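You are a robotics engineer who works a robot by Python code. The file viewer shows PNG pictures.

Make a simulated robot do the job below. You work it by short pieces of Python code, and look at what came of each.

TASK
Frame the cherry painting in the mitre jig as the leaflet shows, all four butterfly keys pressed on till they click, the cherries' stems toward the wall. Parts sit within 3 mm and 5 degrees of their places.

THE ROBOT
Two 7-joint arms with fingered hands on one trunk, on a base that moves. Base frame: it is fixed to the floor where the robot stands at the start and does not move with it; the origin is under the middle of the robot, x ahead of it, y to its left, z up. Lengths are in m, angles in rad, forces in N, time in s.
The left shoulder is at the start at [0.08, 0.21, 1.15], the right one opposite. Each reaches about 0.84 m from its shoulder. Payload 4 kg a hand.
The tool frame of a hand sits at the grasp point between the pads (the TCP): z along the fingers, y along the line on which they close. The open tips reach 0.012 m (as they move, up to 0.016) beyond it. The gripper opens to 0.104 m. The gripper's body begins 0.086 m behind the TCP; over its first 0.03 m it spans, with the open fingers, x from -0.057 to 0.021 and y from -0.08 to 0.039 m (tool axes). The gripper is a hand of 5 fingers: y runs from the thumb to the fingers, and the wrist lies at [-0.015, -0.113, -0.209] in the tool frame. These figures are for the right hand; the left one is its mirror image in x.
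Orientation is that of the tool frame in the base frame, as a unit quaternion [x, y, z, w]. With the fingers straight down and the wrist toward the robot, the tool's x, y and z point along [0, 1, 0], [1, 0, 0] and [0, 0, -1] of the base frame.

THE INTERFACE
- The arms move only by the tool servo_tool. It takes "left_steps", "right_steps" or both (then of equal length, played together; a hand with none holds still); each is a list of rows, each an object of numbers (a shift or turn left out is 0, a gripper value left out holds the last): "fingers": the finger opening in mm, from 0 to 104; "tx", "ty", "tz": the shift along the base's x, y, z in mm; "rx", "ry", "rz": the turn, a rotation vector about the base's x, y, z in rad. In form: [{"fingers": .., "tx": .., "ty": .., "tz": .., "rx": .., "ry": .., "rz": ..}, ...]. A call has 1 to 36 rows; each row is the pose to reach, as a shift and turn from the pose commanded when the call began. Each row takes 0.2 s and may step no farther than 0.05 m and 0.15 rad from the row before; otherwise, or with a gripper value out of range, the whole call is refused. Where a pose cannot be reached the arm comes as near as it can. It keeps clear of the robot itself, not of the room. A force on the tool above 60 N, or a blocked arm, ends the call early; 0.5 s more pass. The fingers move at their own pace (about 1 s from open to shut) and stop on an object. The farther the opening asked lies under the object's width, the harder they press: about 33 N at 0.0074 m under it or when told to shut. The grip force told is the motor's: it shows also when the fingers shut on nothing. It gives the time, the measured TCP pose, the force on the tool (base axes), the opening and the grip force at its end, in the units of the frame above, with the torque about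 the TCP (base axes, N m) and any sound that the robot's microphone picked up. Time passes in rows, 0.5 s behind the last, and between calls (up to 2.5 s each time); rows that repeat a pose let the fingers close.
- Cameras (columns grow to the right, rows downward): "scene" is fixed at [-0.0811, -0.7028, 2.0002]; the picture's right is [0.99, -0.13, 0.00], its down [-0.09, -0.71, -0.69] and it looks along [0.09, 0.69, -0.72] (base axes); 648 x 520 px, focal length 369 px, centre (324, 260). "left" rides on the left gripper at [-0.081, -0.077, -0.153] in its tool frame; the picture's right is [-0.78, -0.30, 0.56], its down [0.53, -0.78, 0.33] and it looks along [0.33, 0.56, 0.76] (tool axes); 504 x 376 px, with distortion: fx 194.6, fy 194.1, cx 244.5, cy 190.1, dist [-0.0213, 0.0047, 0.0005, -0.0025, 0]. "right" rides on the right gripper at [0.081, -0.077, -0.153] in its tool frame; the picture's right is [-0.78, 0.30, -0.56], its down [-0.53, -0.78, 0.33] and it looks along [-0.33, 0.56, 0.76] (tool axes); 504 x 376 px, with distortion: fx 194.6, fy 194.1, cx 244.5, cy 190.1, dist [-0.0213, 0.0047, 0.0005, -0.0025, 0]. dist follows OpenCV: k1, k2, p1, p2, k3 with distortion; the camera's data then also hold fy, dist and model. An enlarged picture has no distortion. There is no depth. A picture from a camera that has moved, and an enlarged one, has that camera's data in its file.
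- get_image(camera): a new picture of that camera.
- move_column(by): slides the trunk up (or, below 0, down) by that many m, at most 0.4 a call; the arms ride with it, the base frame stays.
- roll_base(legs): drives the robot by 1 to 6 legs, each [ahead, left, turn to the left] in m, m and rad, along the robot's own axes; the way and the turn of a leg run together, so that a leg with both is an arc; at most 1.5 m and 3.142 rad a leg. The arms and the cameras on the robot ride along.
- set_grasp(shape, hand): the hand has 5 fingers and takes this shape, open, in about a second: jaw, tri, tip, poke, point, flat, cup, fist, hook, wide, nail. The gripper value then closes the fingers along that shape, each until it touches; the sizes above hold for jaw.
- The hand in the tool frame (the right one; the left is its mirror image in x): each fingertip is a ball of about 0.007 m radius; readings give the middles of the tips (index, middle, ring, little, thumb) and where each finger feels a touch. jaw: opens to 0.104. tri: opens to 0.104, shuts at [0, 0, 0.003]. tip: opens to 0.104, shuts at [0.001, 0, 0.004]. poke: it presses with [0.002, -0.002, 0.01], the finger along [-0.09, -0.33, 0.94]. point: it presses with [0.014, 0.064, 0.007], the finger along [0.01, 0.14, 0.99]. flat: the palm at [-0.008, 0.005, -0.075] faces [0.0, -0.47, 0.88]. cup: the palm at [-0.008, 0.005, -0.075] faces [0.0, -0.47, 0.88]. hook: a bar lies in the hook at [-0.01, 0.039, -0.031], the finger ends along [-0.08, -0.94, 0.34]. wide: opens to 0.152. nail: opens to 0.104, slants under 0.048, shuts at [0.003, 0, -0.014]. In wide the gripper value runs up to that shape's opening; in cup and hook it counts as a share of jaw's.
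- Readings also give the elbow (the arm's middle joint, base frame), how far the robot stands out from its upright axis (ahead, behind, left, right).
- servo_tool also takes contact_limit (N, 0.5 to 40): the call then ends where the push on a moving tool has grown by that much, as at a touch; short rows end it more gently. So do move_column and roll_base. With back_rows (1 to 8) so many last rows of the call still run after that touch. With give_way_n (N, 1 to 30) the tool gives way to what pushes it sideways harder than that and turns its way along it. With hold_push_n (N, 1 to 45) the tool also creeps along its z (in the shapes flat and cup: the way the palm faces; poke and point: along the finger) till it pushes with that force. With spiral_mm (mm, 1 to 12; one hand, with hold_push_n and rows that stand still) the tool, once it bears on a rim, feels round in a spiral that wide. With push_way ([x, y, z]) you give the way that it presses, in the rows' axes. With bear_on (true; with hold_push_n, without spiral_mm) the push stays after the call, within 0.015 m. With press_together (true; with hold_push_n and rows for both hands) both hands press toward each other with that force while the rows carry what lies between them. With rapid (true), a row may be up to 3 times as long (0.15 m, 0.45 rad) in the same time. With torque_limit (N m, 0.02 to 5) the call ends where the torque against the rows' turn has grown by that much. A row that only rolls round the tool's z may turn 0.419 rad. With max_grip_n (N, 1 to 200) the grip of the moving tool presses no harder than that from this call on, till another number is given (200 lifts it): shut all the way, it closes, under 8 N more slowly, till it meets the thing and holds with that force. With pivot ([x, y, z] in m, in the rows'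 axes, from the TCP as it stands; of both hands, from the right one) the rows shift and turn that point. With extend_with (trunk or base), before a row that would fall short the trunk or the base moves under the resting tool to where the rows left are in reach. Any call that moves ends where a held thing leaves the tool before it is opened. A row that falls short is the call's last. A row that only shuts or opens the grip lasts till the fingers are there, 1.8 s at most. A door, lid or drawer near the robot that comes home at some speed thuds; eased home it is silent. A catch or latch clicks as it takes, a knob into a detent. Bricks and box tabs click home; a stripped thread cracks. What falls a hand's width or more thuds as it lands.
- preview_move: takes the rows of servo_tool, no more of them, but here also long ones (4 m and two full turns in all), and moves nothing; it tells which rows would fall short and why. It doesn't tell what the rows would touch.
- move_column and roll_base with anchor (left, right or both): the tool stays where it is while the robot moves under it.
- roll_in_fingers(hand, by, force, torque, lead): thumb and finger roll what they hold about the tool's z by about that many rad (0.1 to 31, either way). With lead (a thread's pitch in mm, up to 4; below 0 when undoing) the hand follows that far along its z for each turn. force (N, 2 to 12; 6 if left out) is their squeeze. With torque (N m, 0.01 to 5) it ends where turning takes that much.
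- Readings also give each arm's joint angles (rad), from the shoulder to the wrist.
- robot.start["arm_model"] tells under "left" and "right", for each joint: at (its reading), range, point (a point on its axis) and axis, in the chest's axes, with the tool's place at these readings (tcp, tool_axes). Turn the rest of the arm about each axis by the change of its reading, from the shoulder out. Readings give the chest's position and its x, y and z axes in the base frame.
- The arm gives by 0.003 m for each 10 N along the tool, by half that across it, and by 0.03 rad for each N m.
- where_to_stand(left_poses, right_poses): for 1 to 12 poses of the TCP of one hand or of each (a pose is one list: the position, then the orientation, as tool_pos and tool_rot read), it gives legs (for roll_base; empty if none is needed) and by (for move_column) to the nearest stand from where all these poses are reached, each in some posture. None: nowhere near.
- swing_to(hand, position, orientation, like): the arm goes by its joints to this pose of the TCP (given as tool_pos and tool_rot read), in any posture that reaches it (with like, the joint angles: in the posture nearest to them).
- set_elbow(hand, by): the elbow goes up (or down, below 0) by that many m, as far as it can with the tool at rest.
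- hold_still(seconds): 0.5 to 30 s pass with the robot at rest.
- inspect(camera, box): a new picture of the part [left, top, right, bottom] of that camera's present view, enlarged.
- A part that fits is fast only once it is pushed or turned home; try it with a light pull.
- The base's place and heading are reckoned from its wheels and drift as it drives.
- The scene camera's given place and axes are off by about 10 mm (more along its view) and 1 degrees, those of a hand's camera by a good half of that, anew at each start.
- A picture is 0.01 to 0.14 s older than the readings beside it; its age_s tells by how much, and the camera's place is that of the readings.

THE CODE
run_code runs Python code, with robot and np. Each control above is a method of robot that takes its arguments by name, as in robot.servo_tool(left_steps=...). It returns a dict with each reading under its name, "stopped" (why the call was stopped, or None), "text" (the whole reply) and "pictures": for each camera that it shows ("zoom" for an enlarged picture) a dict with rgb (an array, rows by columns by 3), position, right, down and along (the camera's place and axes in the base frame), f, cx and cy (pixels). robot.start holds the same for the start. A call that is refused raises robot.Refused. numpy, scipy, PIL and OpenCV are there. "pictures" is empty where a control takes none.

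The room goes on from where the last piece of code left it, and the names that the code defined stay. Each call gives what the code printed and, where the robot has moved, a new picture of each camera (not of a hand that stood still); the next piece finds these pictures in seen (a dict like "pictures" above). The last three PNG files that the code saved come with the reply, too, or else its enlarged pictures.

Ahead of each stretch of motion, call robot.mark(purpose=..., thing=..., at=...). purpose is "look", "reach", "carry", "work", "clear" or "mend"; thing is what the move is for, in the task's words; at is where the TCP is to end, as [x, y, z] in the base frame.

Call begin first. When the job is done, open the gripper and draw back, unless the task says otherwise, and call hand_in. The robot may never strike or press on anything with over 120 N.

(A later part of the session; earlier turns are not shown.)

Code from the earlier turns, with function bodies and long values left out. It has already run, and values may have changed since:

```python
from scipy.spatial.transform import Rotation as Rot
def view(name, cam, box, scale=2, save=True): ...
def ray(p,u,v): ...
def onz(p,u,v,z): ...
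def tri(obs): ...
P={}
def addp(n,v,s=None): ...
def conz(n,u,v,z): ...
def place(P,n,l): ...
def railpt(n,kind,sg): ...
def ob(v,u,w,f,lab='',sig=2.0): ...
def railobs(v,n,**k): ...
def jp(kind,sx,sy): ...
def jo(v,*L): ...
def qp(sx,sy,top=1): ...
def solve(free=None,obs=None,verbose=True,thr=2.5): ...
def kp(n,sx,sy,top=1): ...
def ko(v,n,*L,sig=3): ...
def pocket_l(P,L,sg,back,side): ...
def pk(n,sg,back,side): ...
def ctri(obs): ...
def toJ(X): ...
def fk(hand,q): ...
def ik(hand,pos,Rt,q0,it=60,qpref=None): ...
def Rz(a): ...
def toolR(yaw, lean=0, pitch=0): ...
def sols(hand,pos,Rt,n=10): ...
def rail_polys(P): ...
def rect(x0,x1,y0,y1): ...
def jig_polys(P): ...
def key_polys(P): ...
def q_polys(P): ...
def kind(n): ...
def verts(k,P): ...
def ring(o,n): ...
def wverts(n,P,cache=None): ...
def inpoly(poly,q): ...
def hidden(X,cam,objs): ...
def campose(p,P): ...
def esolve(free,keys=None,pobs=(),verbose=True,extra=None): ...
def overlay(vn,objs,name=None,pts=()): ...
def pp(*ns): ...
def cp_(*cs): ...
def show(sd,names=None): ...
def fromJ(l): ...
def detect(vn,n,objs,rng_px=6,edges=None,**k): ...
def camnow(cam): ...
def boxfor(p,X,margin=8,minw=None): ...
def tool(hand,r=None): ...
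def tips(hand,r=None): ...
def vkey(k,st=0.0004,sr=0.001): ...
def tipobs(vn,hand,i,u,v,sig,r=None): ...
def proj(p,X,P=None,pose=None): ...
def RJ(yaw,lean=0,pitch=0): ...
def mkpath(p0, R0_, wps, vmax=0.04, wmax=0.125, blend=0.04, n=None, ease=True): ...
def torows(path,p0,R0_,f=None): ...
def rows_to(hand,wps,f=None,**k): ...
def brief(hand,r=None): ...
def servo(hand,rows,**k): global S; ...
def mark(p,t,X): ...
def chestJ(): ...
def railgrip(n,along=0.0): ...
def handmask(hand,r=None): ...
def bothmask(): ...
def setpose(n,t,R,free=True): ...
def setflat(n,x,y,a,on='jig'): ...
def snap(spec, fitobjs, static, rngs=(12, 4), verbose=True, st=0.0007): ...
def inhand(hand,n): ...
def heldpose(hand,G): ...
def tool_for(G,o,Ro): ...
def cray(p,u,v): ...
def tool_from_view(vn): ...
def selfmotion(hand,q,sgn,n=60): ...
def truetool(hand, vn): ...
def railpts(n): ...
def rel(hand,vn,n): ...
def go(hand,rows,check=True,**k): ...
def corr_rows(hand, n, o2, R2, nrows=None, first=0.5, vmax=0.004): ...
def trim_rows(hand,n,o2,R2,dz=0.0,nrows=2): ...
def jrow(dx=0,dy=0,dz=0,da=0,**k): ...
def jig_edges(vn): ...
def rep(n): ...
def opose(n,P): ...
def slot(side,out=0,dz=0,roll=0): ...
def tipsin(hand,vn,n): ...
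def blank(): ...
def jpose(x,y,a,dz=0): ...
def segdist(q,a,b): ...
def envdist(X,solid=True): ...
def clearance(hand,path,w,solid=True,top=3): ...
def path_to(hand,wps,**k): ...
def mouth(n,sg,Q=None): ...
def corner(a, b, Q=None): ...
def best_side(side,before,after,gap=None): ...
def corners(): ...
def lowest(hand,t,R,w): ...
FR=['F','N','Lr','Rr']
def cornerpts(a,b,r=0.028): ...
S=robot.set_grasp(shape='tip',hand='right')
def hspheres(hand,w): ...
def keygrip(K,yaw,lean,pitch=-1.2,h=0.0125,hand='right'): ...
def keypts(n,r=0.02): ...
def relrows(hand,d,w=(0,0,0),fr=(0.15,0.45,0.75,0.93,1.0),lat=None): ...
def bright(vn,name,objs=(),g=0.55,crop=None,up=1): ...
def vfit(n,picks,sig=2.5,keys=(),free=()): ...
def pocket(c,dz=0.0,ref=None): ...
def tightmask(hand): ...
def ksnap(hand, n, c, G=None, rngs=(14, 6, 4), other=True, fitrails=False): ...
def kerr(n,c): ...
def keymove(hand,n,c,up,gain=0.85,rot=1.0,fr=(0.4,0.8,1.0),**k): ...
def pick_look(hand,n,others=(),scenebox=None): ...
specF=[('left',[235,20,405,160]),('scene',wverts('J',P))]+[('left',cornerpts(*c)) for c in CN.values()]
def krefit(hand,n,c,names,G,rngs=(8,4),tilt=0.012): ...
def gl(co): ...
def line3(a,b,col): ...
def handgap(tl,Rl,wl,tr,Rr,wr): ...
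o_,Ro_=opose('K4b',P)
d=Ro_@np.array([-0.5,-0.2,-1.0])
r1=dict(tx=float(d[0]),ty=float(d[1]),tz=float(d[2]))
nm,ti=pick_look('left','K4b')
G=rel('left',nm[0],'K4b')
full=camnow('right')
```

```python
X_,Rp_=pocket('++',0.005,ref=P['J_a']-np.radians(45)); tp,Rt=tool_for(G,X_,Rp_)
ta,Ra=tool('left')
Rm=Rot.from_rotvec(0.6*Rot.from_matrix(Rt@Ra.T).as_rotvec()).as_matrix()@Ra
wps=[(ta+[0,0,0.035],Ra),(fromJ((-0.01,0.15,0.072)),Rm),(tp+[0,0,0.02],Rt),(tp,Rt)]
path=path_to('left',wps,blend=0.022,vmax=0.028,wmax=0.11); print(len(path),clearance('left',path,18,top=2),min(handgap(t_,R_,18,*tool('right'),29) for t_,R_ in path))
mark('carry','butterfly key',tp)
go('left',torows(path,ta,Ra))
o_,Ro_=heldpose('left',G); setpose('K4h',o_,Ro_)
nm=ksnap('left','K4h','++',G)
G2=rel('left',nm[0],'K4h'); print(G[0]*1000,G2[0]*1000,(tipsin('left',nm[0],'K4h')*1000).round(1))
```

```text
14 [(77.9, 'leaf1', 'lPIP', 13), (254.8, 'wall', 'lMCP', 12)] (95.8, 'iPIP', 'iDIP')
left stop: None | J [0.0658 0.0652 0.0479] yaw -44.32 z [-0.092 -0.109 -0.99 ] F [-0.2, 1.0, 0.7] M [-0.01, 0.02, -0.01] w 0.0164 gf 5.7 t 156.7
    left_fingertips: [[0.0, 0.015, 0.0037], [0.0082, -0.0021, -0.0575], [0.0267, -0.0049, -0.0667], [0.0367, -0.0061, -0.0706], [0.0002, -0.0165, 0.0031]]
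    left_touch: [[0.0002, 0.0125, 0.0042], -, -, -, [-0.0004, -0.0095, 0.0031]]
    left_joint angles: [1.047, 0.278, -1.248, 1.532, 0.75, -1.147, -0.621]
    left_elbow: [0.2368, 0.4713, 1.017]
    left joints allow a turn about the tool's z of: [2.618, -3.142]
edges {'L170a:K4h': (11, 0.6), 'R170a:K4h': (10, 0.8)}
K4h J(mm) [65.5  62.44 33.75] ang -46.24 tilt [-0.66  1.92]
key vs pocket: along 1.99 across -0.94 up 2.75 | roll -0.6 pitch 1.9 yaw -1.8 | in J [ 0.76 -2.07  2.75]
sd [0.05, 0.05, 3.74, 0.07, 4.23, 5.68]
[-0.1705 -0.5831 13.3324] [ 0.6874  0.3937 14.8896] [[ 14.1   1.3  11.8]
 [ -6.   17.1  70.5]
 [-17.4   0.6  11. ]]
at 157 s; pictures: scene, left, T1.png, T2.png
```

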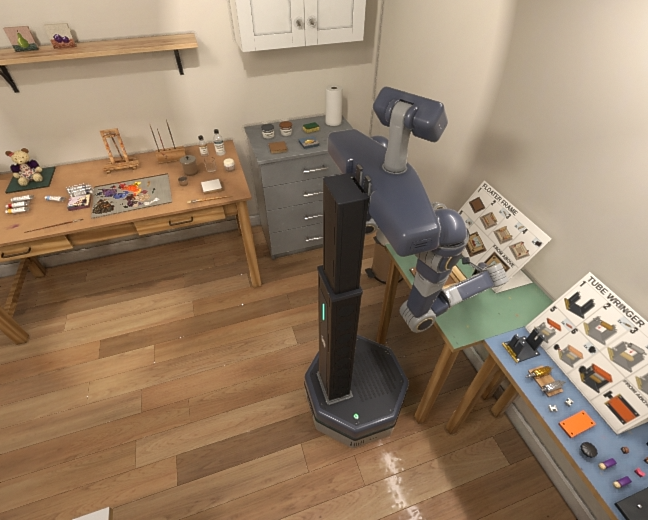

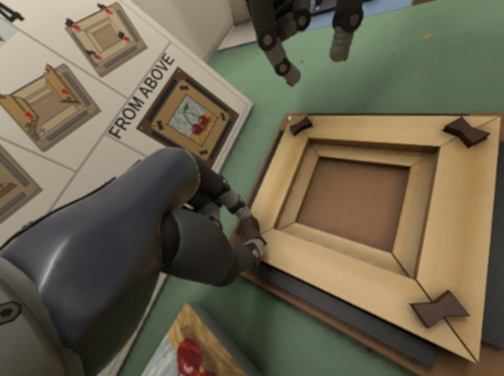

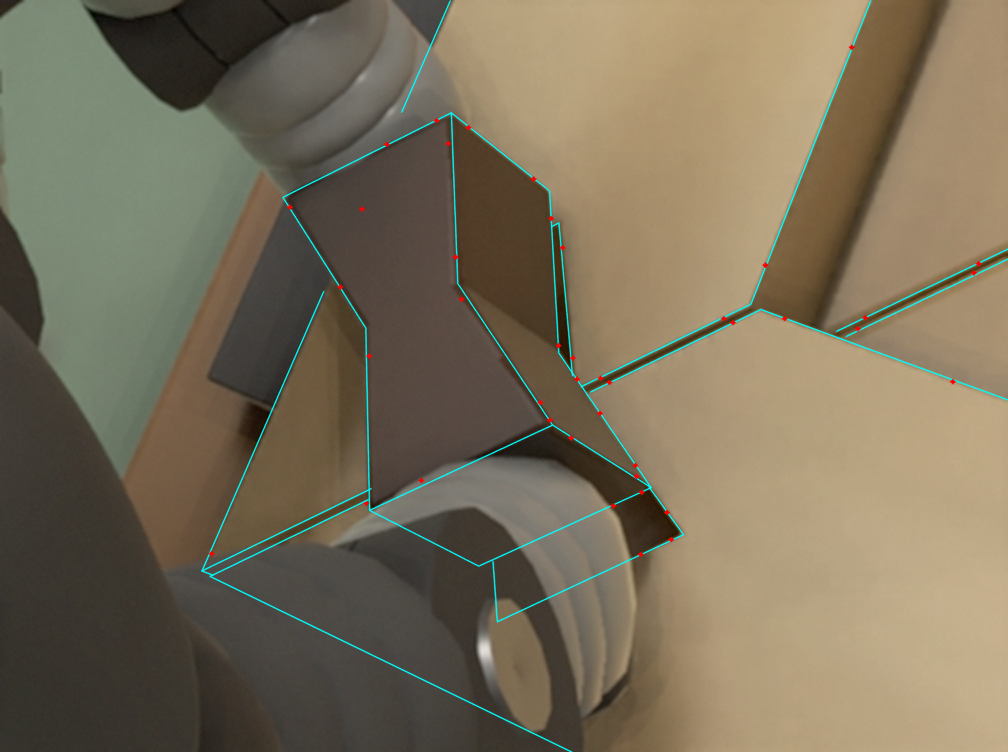

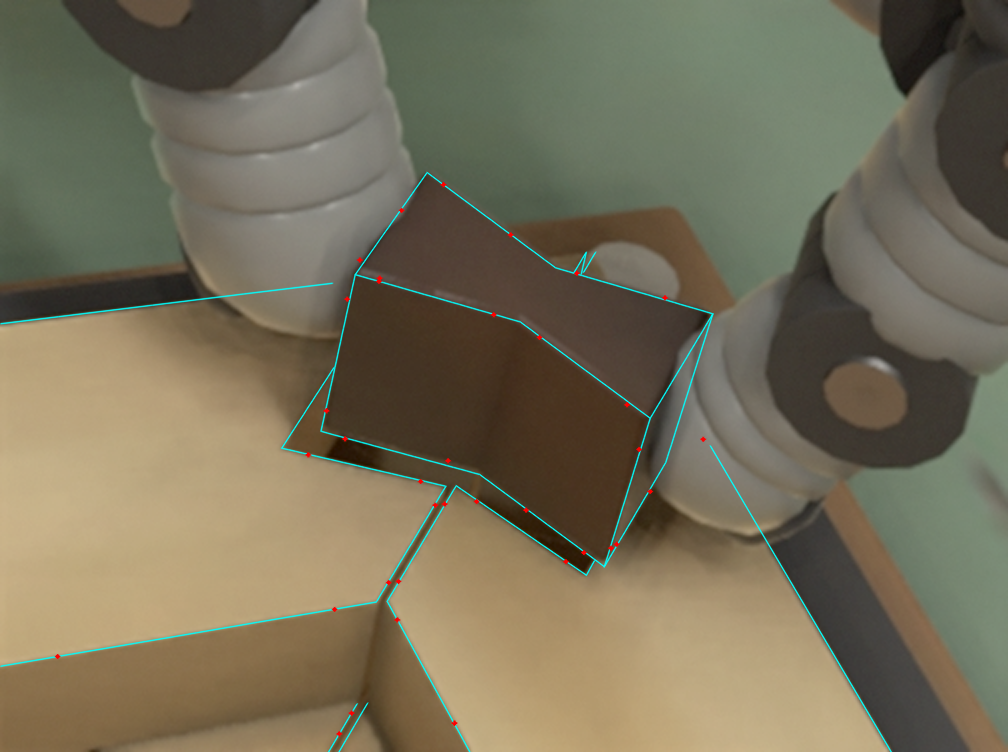

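```python
G=G2
keymove('left','K4h','++',1.7,gain=0.85,rot=0.75)
o_,Ro_=heldpose('left',G); setpose('K4h',o_,Ro_)
nm=ksnap('left','K4h','++',G,rngs=(8,4)); e=krefit('left','K4h','++',nm,G)
```

```text
cmd J [-1.05  1.93 -1.09] [-0.39 -1.47  1.37]
left stop: None | J [0.0656 0.0675 0.0483] yaw -43.21 z [-0.069 -0.12  -0.99 ] F [1.6, 0.5, 0.5] M [0.0, 0.01, 0.01] w 0.0164 gf 5.8 t 157.5
    left_fingertips: [[0.0, 0.015, 0.0037], [0.0082, -0.0021, -0.0575], [0.0267, -0.0049, -0.0667], [0.0367, -0.0061, -0.0706], [0.0002, -0.0165, 0.0031]]
    left_touch: [[-0.0002, 0.012, 0.0035], -, -, -, [0.0002, -0.0102, 0.0032]]
    left_joint angles: [1.1, 0.232, -1.253, 1.55, 0.73, -1.138, -0.66]
    left_elbow: [0.225, 0.4569, 1.0169]
    left joints allow a turn about the tool's z of: [2.793, -3.142]
edges {'L171a:K4h': (11, 1.2), 'R171a:K4h': (10, 0.7)}
K4h J(mm) [65.77 64.49 33.58] ang -45.58 tilt [0.94 0.28]
key vs pocket: along 0.75 across 0.71 up 2.58 | roll 0.9 pitch 0.3 yaw -1.2 | in J [ 1.03 -0.02  2.58]
sd [0.06, 0.06, 4.77, 0.07, 4.3, 5.6]
from grip: key vs pocket: along 0.89 across 0.81 up 2.10 | roll -0.1 pitch 0.6 yaw -0.9 | in J [ 1.2  -0.04  2.1 ]
key vs pocket: along 0.72 across 0.70 up 2.38 | roll 0.1 pitch 0.3 yaw -0.7 | in J [ 1.01 -0.    2.38]
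at 158 s; pictures: scene, T1.png, T2.png
```

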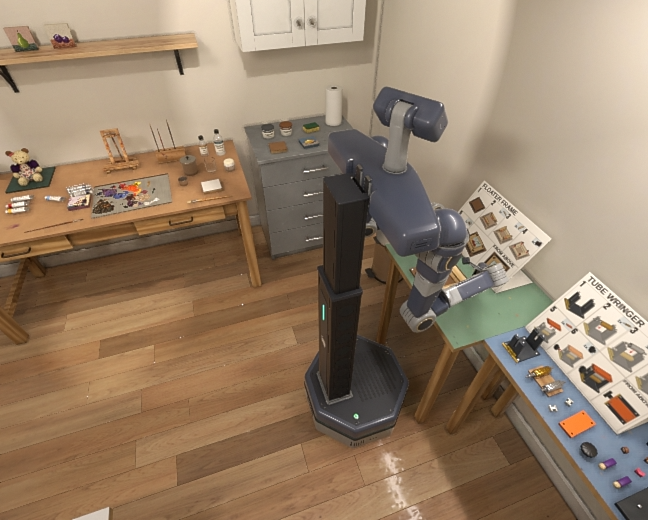

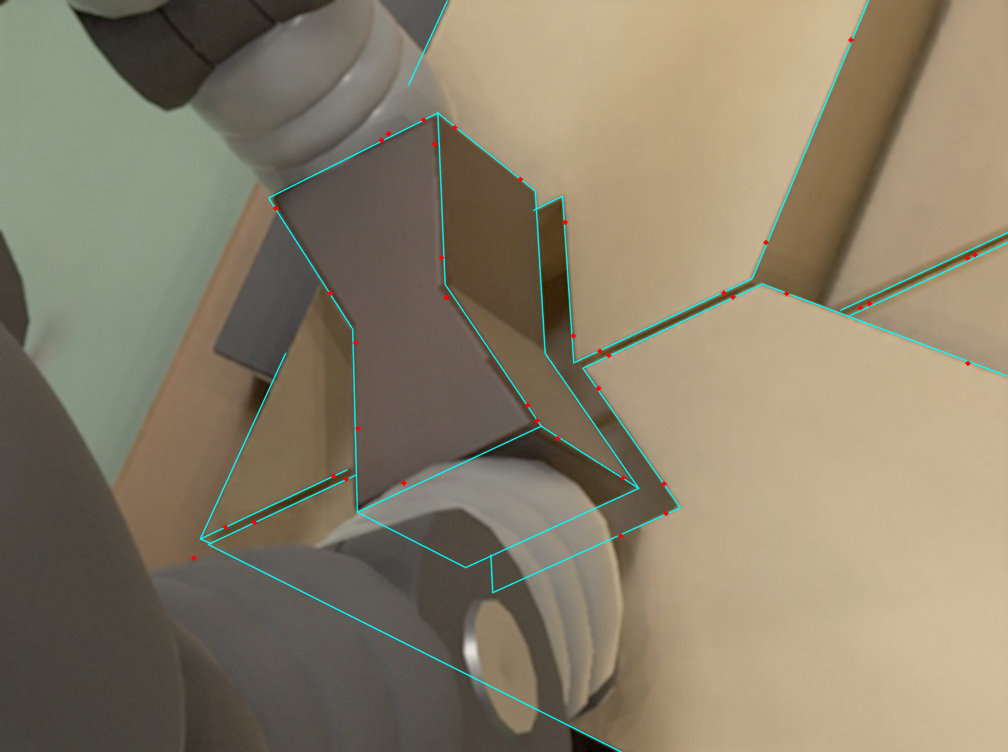

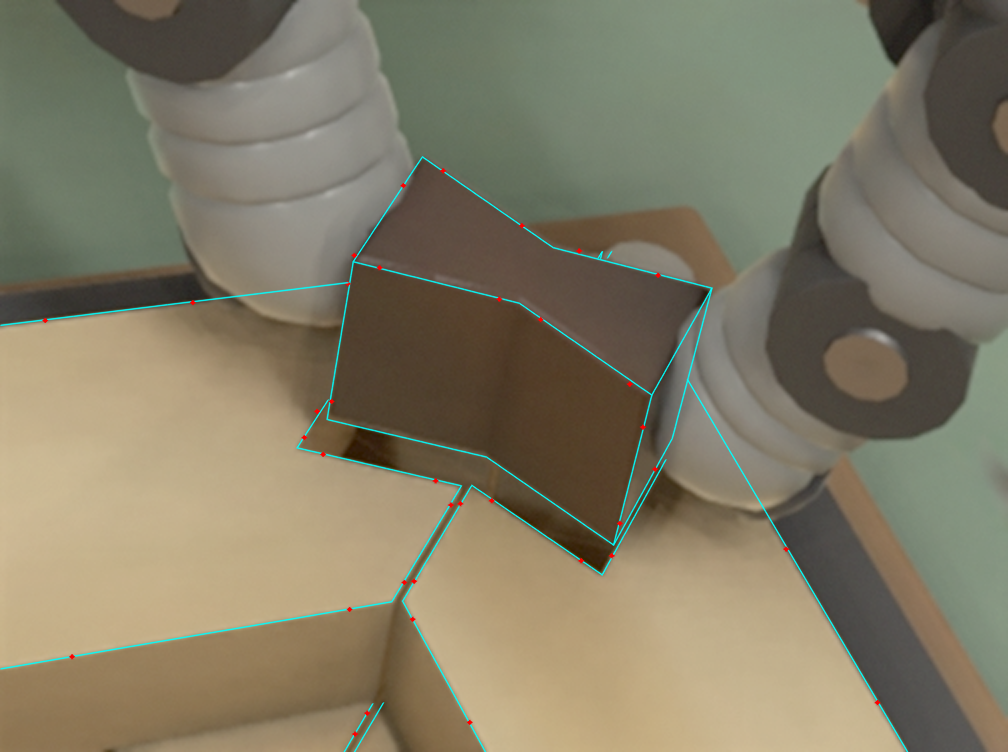

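```python
servo('left',[jrow(-0.7,0,-0.4,0.5),jrow(-0.7,0,-1.0,0.5)])
o_,Ro_=heldpose('left',G); setpose('K4h',o_,Ro_)
nm=ksnap('left','K4h','++',G,rngs=(6,4)); e=krefit('left','K4h','++',nm,G)
```

```text
left stop: None | J [0.0642 0.0682 0.047 ] yaw -42.69 z [-0.068 -0.122 -0.99 ] F [-0.4, 0.5, 0.7] M [0.0, 0.01, -0.01] w 0.0178 gf 6.0 t 158.4
    left_fingertips: [[0.0, 0.015, 0.0037], [0.0082, -0.0021, -0.0575], [0.0267, -0.0049, -0.0667], [0.0367, -0.0061, -0.0706], [-0.0009, -0.0166, 0.0028]]
    left_touch: [[0.0004, 0.011, 0.0036], -, -, -, [-0.002, -0.011, 0.0026]]
    left_joint angles: [1.108, 0.222, -1.253, 1.55, 0.721, -1.138, -0.661]
    left_elbow: [0.2265, 0.4544, 1.0152]
    left joints allow a turn about the tool's z of: [2.793, -2.094]
edges {'L172a:K4h': (10, 0.8), 'R172a:K4h': (10, 0.5)}
K4h J(mm) [64.61 64.72 32.07] ang -41.83 tilt [-0.92 -1.  ]
key vs pocket: along -0.23 across 0.06 up 1.08 | roll -0.9 pitch -1.0 yaw 2.6 | in J [-0.13  0.2   1.08]
sd [0.06, 0.05, 4.35, 0.07, 4.31, 5.71]
from grip: key vs pocket: along -0.17 across 0.62 up 0.66 | roll -0.1 pitch 0.6 yaw -0.3 | in J [0.31 0.56 0.66]
key vs pocket: along -0.29 across 0.07 up 1.10 | roll -0.7 pitch -0.7 yaw 2.7 | in J [-0.16  0.26  1.1 ]
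at 158 s; pictures: scene, T1.png, T2.png
```

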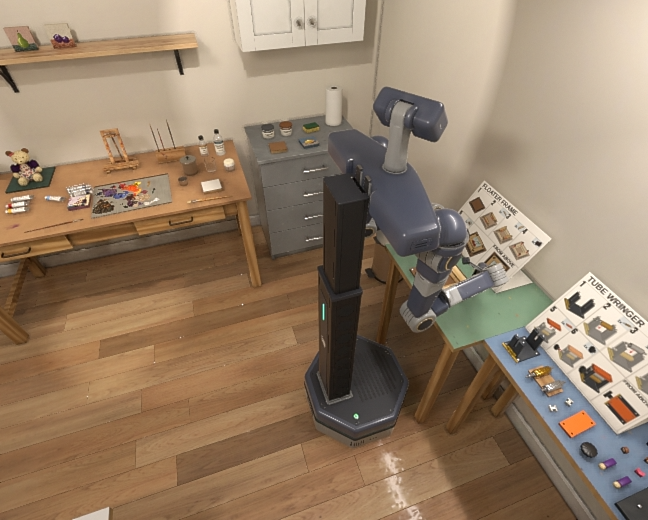

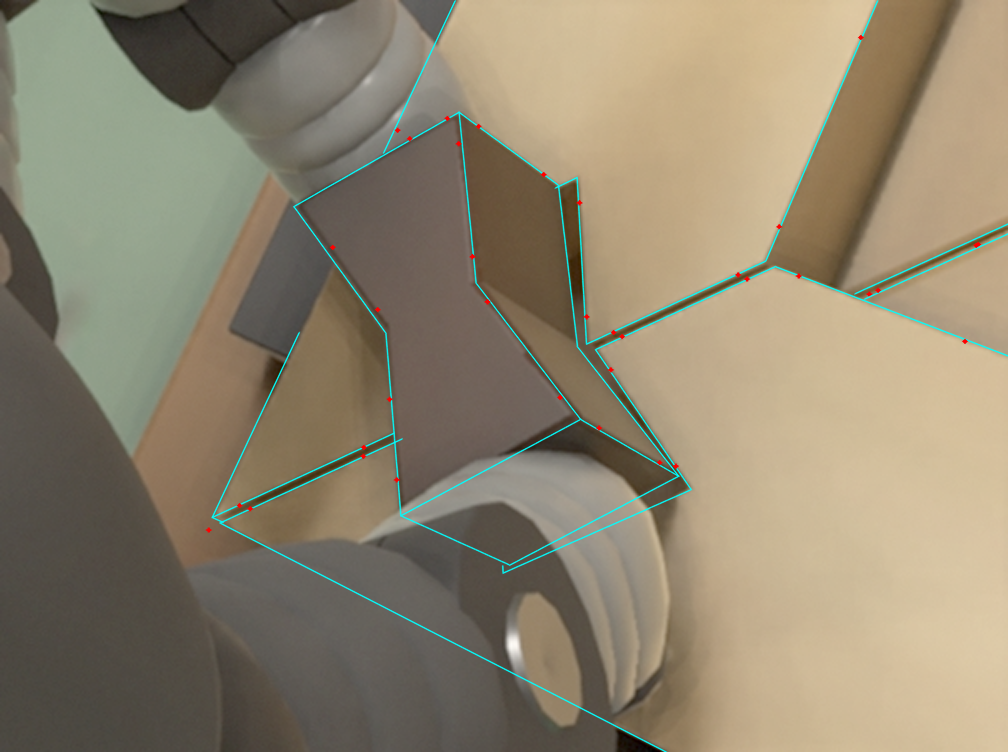

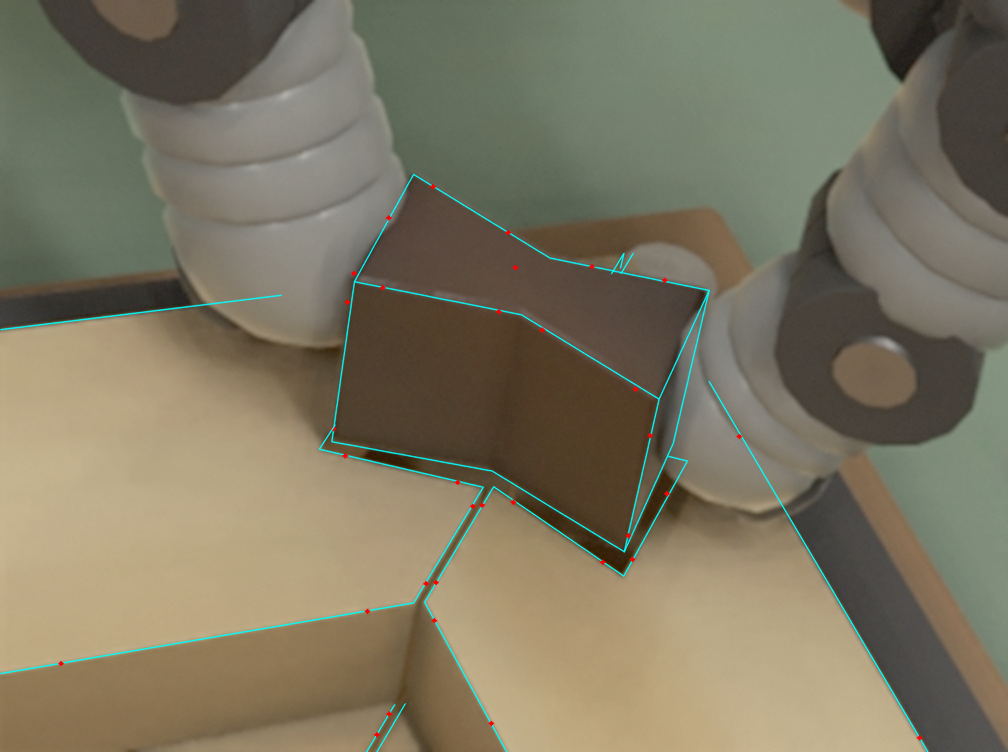

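```python
G=rel('left',nm[0],'K4h')
def keymove2(hand,n,c,up,pitch=0,gain=0.85,rot=0.85,fr=(0.5,1.0),**k):
    o,Ro=opose(n,P); X,Rp=pocket(c,up/1000,ref=P[n+'_a']); t,R=tool(hand); Rp=Rp@Rot.from_rotvec([0,np.radians(pitch),0]).as_matrix()
    w=Rot.from_matrix(Rp@Ro.T).as_rotvec()*rot; dR=Rot.from_rotvec(w).as_matrix(); d=X-o; d[:2]*=gain
    d=d+(dR@(t-o)-(t-o)); print('cmd J',(Rz(-P['J_a'])@d*1000).round(2),np.degrees(w).round(2))
    return servo(hand,relrows(hand,d,w,fr=fr),**k)
P['K4h_rx']*=0.5
keymove2('left','K4h','++',0.5,pitch=1.2)
o_,Ro_=heldpose('left',G); setpose('K4h',o_,Ro_)
nm=ksnap('left','K4h','++',G,rngs=(8,4))
```

```text
cmd J [ 0.52 -0.56 -0.52] [ 1.11  1.23 -2.31]
left stop: None | J [0.0649 0.0672 0.0443] yaw -44.80 z [-0.084 -0.096 -0.992] F [-0.2, 0.2, -0.2] M [0.0, 0.01, 0.0] w 0.0178 gf 6.0 t 158.9
    left_fingertips: [[0.0, 0.015, 0.0037], [0.0082, -0.0021, -0.0575], [0.0267, -0.0049, -0.0667], [0.0367, -0.0061, -0.0706], [-0.0009, -0.0166, 0.0028]]
    left_touch: [[0.0006, 0.0113, 0.004], -, -, -, [-0.0013, -0.0107, 0.0024]]
    left_joint angles: [1.058, 0.267, -1.253, 1.534, 0.735, -1.143, -0.642]
    left_elbow: [0.2363, 0.4695, 1.0183]
    left joints allow a turn about the tool's z of: [2.618, -3.142]
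edges {'L173a:K4h': (10, 0.9), 'R173a:K4h': (10, 0.6)}
K4h J(mm) [64.9  63.58 31.13] ang -44.14 tilt [0.14 1.29]
key vs pocket: along 0.77 across -0.55 up 0.13 | roll 0.1 pitch 1.3 yaw 0.3 | in J [ 0.16 -0.93  0.13]
sd [0.06, 0.07, 5.45, 0.08, 3.98, 6.64]
at 159 s; pictures: scene, T1.png, T2.png
```

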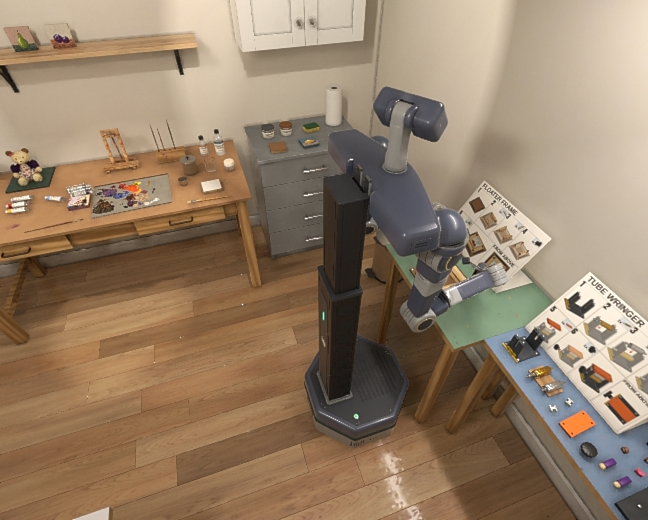

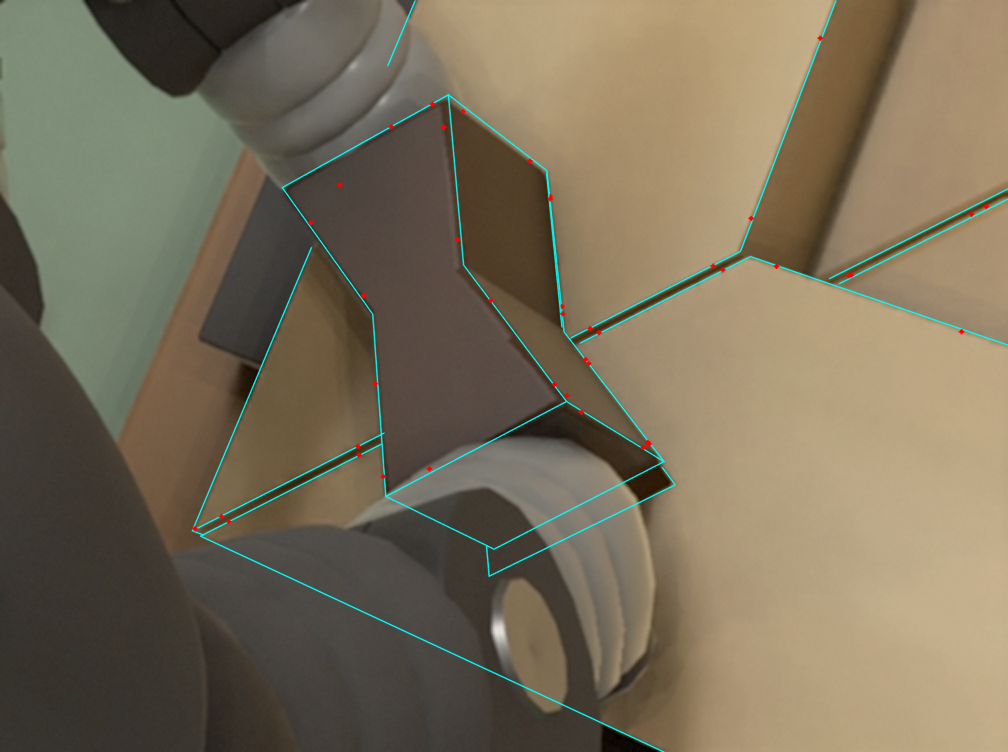

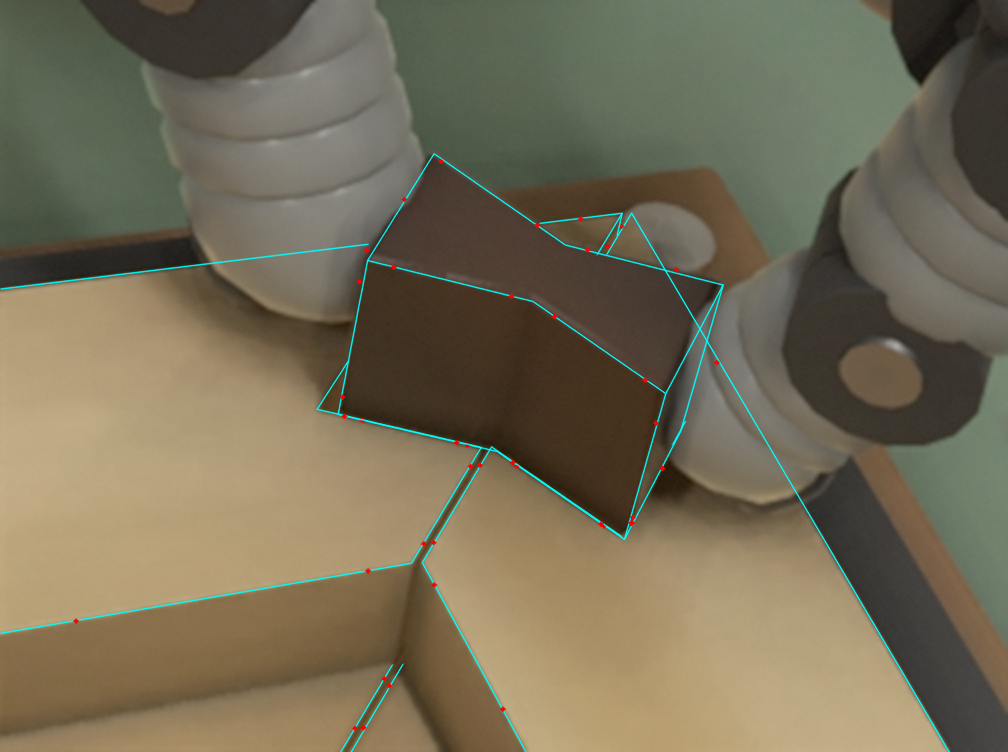

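```python
G=rel('left',nm[0],'K4h')
servo('left',[jrow(-0.1,0.6,0.0),jrow(-0.15,0.95,-0.3),jrow(-0.15,0.95,-1.0),jrow(-0.15,0.95,-1.8)],contact_limit=3)
o_,Ro_=heldpose('left',G); setpose('K4h',o_,Ro_)
nm=ksnap('left','K4h','++',G,rngs=(6,4)); e=krefit('left','K4h','++',nm,G,tilt=0.03)
```

```text
left stop: None | J [0.065  0.0671 0.0451] yaw -44.79 z [-0.081 -0.097 -0.992] F [0.5, -0.7, 1.1] M [0.02, -0.01, 0.04] w 0.0177 gf 6.3 t 160.5
    left_fingertips: [[0.0, 0.015, 0.0037], [0.0082, -0.0021, -0.0575], [0.0267, -0.0049, -0.0667], [0.0367, -0.0061, -0.0706], [0.0002, -0.0167, 0.0033]]
    left_touch: [[0.0008, 0.0107, 0.0028], -, -, -, [-0.001, -0.0107, 0.0034]]
    left_joint angles: [1.061, 0.267, -1.251, 1.531, 0.738, -1.143, -0.648]
    left_elbow: [0.2363, 0.4695, 1.0183]
    left joints allow a turn about the tool's z of: [2.618, -3.142]
edges {'L174a:K4h': (10, 0.5), 'R174a:K4h': (9, 2.4)}
K4h J(mm) [65.06 64.64 30.28] ang -47.33 tilt [-3.77  1.28]
key vs pocket: along 0.13 across 0.32 up -0.71 | roll -3.7 pitch 1.4 yaw -2.9 | in J [ 0.32  0.13 -0.71]
sd [0.08, 0.1, 5.18, 0.13, 7.32, 6.6]
from grip: key vs pocket: along 0.06 across 0.38 up -0.07 | roll 0.1 pitch 1.2 yaw 0.3 | in J [ 0.31  0.23 -0.07]
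key vs pocket: along -0.04 across 1.08 up 0.04 | roll 0.6 pitch 0.8 yaw -2.0 | in J [0.73 0.8  0.04]
at 161 s; pictures: scene, T1.png, T2.png
```

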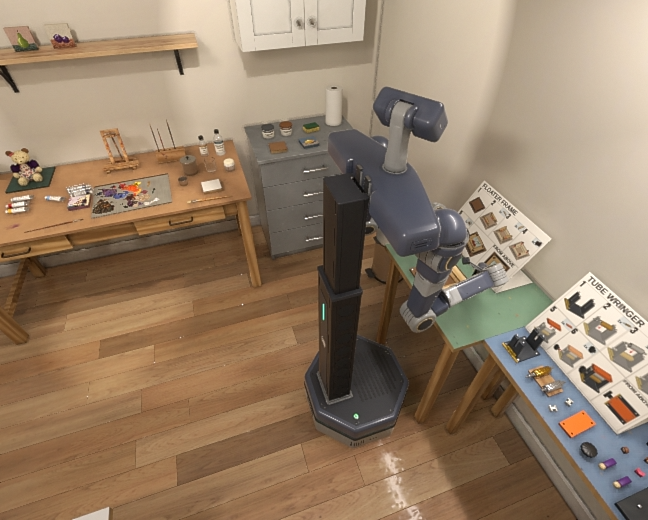

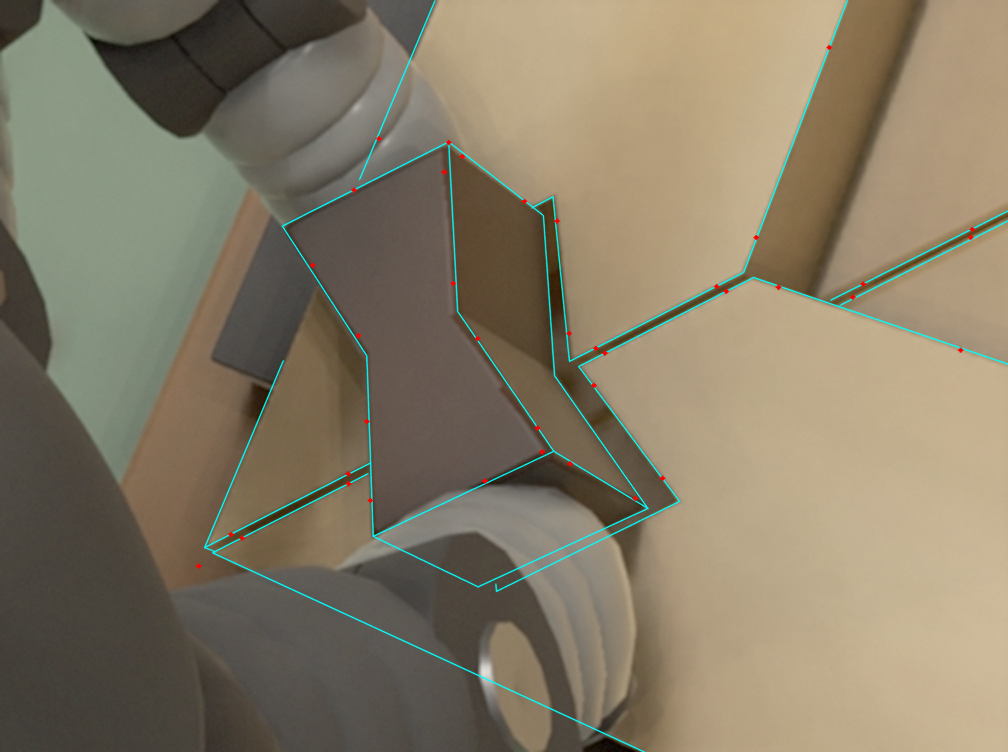

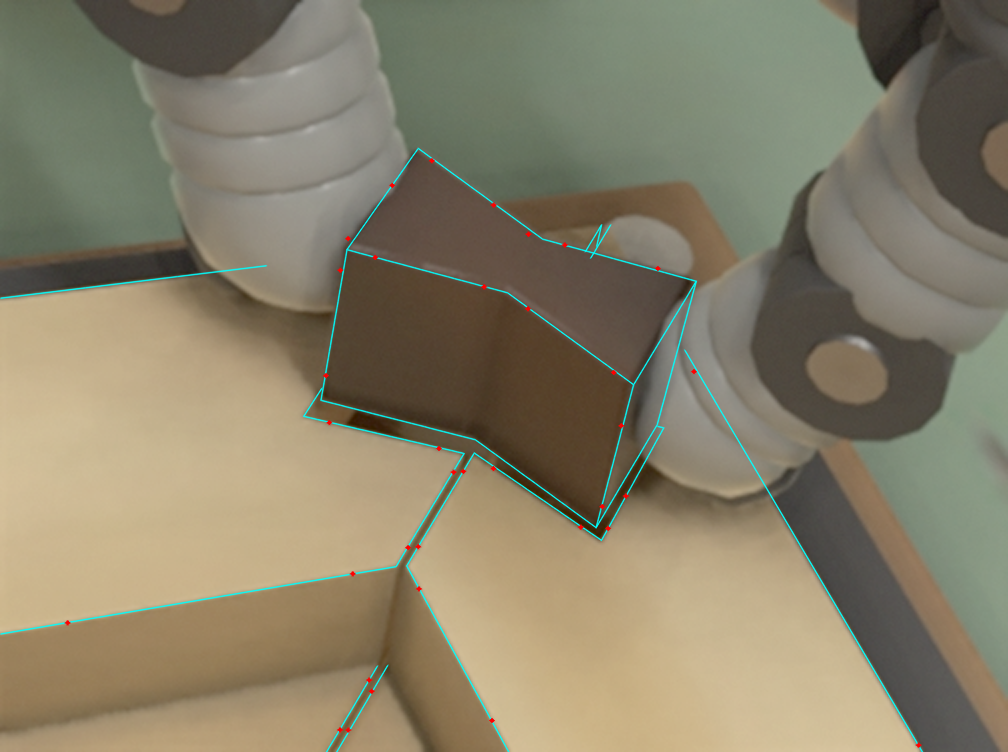

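```python
G=rel('left',nm[0],'K4h')
servo('left',[jrow(-0.45,-0.45,0.3,1.2),jrow(-0.6,-0.6,0.0,1.6),jrow(-0.6,-0.6,-0.6,1.6)])
o_,Ro_=heldpose('left',G); setpose('K4h',o_,Ro_)
nm=ksnap('left','K4h','++',G,rngs=(10,4)); e=krefit('left','K4h','++',nm,G,rngs=(12,4),tilt=0.03)
```

```text
left stop: None | J [0.0647 0.0671 0.0446] yaw -43.35 z [-0.081 -0.101 -0.992] F [0.5, 0.0, 5.1] M [-0.01, 0.04, 0.01] w 0.0178 gf 5.7 t 161.4
    left_fingertips: [[0.0006, 0.0155, 0.004], [0.0082, -0.0021, -0.0575], [0.0267, -0.0049, -0.0667], [0.0367, -0.0061, -0.0706], [0.0002, -0.0167, 0.0033]]
    left_touch: [[-0.0003, 0.0111, 0.004], -, -, -, [-0.0006, -0.0108, 0.0035]]
    left_joint angles: [1.07, 0.251, -1.251, 1.538, 0.717, -1.138, -0.632]
    left_elbow: [0.2319, 0.4618, 1.0148]
    left joints allow a turn about the tool's z of: [2.793, -3.142]
edges {'L175a:K4h': (11, 1.1), 'R175a:K4h': (9, 0.8)}
K4h J(mm) [65.56 65.66 30.97] ang -45.36 tilt [3.04 0.51]
key vs pocket: along -0.21 across 1.40 up -0.02 | roll 3.0 pitch 0.5 yaw -0.9 | in J [ 0.82  1.15 -0.02]
sd [0.06, 0.06, 4.71, 0.08, 5.54, 6.41]
from grip: key vs pocket: along -0.25 across 0.79 up -0.28 | roll 0.6 pitch 0.9 yaw -0.6 | in J [ 0.37  0.74 -0.28]
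key vs pocket: along -0.16 across 1.33 up -0.11 | roll 2.5 pitch 0.2 yaw -0.9 | in J [ 0.81  1.06 -0.11]
at 161 s; pictures: scene, T1.png, T2.png
```

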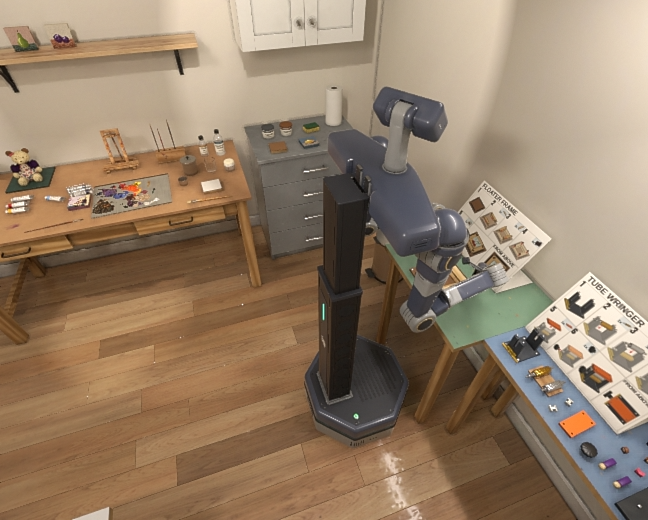

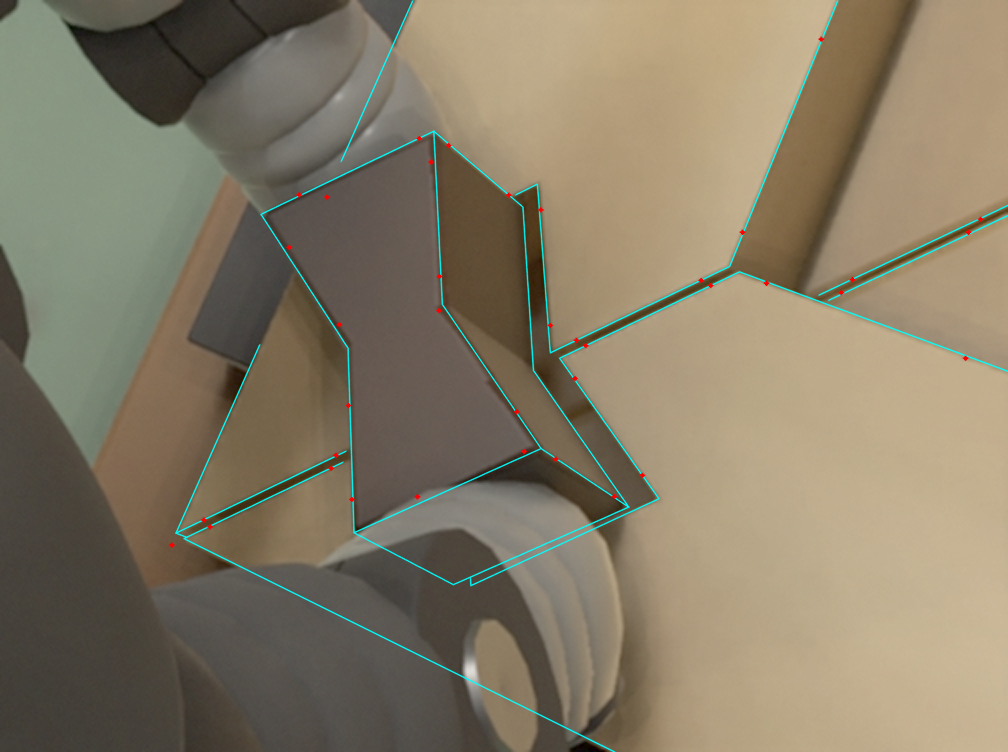

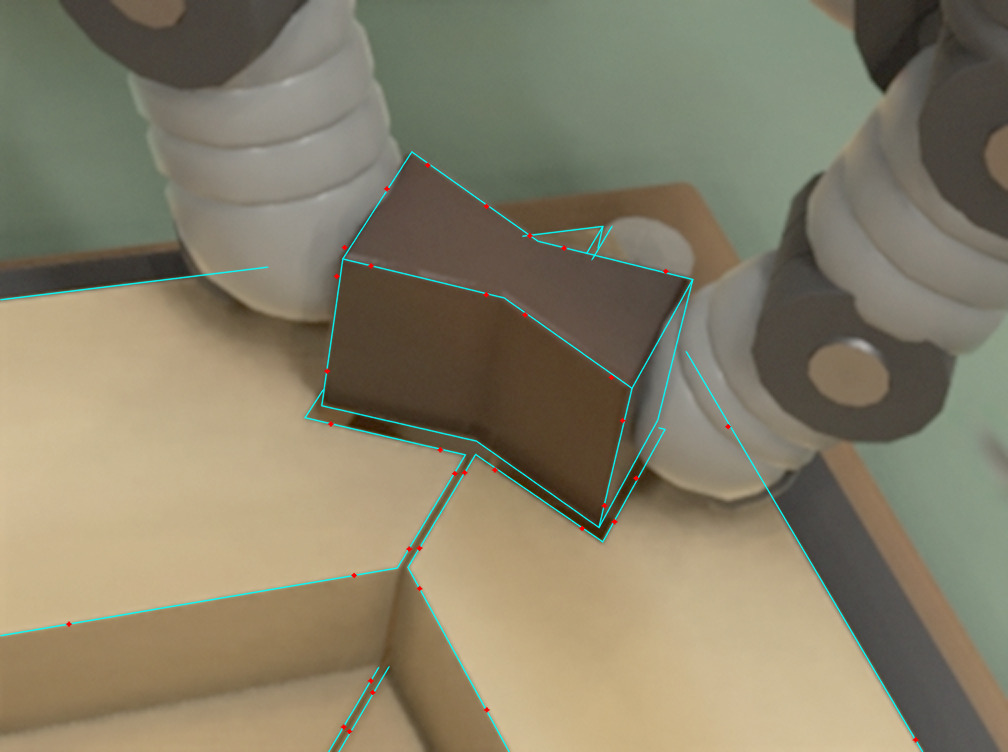

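```python
G=rel('left',nm[0],'K4h')
servo('left',[jrow(0,0,1.6),jrow(-0.4,-0.5,2.3,0.3)])
o_,Ro_=heldpose('left',G); setpose('K4h',o_,Ro_)
nm=ksnap('left','K4h','++',G,rngs=(10,4)); e=krefit('left','K4h','++',nm,G,rngs=(12,4),tilt=0.03)
```

```text
left stop: None | J [0.0629 0.0674 0.046 ] yaw -42.95 z [-0.081 -0.099 -0.992] F [-0.3, 0.0, -0.1] M [-0.03, 0.0, 0.03] w 0.018 gf 6.1 t 162.2
    left_fingertips: [[0.0002, 0.0162, 0.0041], [0.0082, -0.0021, -0.0575], [0.0267, -0.0049, -0.0667], [0.0367, -0.0061, -0.0706], [0.0001, -0.0172, 0.0027]]
    left_touch: [[-0.0001, 0.0112, 0.0048], -, -, -, [-0.0002, -0.0113, 0.0036]]
    left_joint angles: [1.086, 0.234, -1.253, 1.555, 0.698, -1.148, -0.627]
    left_elbow: [0.228, 0.4585, 1.0126]
    left joints allow a turn about the tool's z of: [2.793, -2.443]
edges {'L176a:K4h': (11, 1.3), 'R176a:K4h': (8, 1.9)}
K4h J(mm) [63.43 64.79 32.15] ang -44.11 tilt [-0.8   2.01]
key vs pocket: along -1.13 across -0.72 up 1.15 | roll -0.8 pitch 2.0 yaw 0.3 | in J [-1.31  0.28  1.15]
sd [0.12, 0.07, 4.09, 0.11, 7.39, 5.62]
from grip: key vs pocket: along -0.75 across -0.05 up 1.70 | roll 2.6 pitch 0.0 yaw -0.7 | in J [-0.57  0.49  1.7 ]
key vs pocket: along -0.37 across -0.26 up 0.40 | roll -0.1 pitch 0.6 yaw -0.3 | in J [-0.45  0.07  0.4 ]
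at 162 s; pictures: scene, T1.png, T2.png
```

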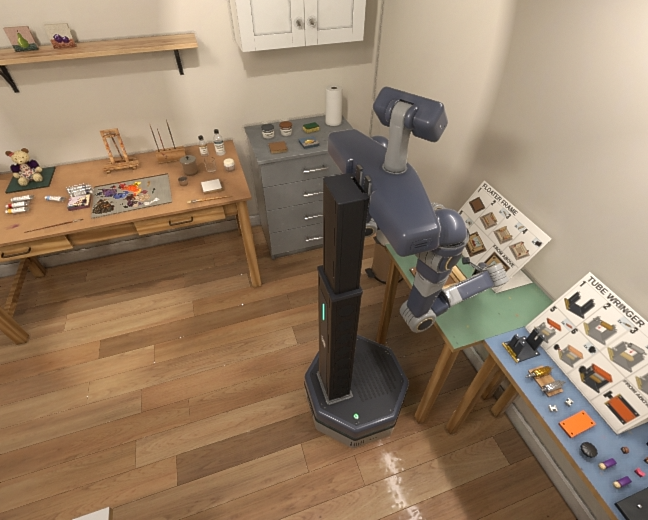

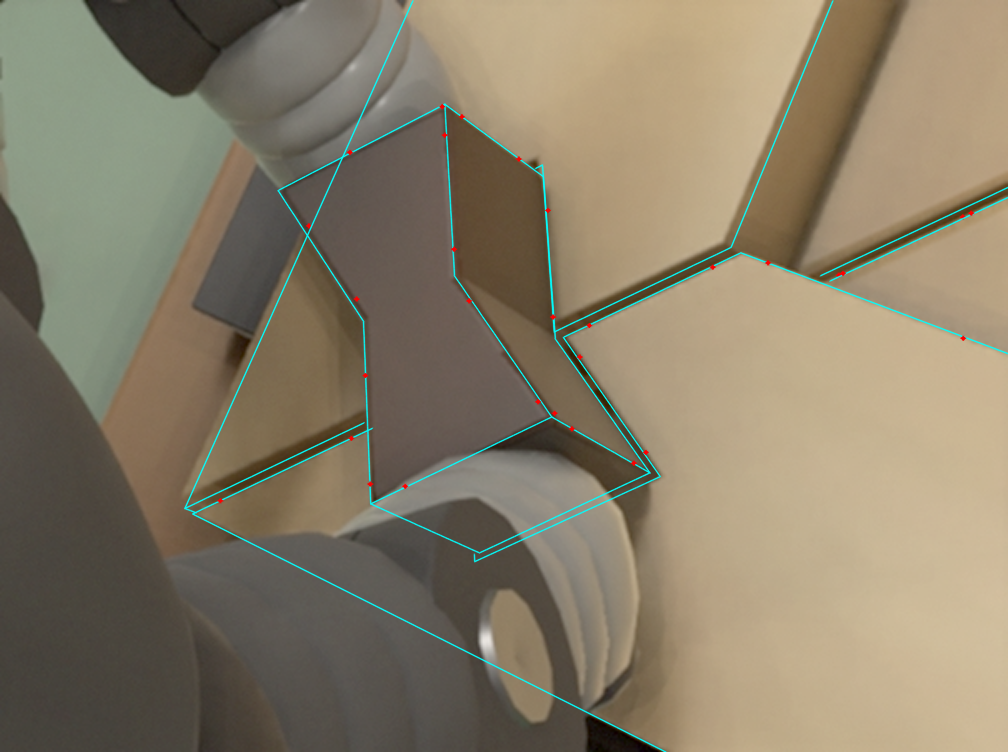

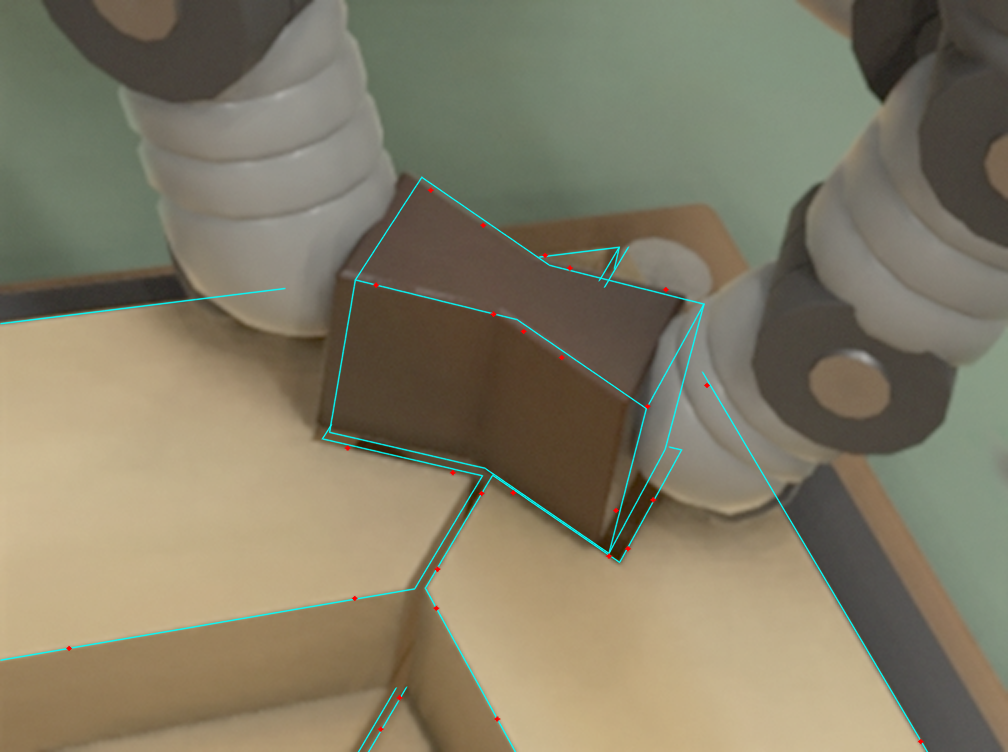

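```python
jp=specF[1][1]
def refit_frame(cams=('left','right'),rngs=(10,5,3)):
    spec=[]
    for cam in cams:
        full=camnow(cam); spec.append((cam,jp))
        for i in (2,3,4,5): spec.append((cam,specF[i][1]))
    snap(spec,FR,['J'],rngs,False); corners()
refit_frame()
nm=ksnap('left','K4h','++',G,rngs=(20,10,4)); e=krefit('left','K4h','++',nm,rel('left',nm[0],'K4h'),rngs=(12,4),tilt=0.03)
```

```text
F J(mm) [82.76  0.25 12.2 ] ang 90.02 tilt [0. 0.] sd [0.05, 0.08, 0.76]
N J(mm) [-82.94  -0.87  12.2 ] ang -89.97 tilt [0. 0.] sd [0.05, 0.06, 0.52]
Lr J(mm) [-0.98 82.3  12.2 ] ang -179.72 tilt [0. 0.] sd [0.07, 0.06, 0.71]
Rr J(mm) [  0.1  -82.44  12.2 ] ang 0.49 tilt [0. 0.] sd [0.06, 0.06, 0.65]
vl177 [-0.27 -0.94 -0.07  1.23  5.14  0.16]
vr177 [ 0.45 -0.82 -0.19  2.58 -2.04 -0.78]
shear,gap {('N', 'Rr'): (-0.52, 0.45), ('Rr', 'F'): (0.5, 0.43), ('F', 'Lr'): (-0.88, 1.17), ('Lr', 'N'): (-0.55, 0.43)}
edges {'L178a:K4h': (11, 1.2), 'R178a:K4h': (9, 1.2)}
K4h J(mm) [62.88 64.81 31.55] ang -44.24 tilt [-0.81  1.45]
key vs pocket: along -1.02 across -0.64 up 0.55 | roll -0.8 pitch 1.5 yaw -0.8 | in J [-1.18  0.24  0.55]
sd [0.07, 0.08, 4.02, 0.11, 7.81, 5.24]
from grip: key vs pocket: along -1.02 across -0.64 up 0.55 | roll -0.8 pitch 1.5 yaw -0.8 | in J [-1.18  0.24  0.55]
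key vs pocket: along -0.88 across -0.48 up 0.73 | roll 0.1 pitch 0.8 yaw -1.0 | in J [-0.97  0.26  0.73]
at 162 s; pictures: T1.png, T2.png
```

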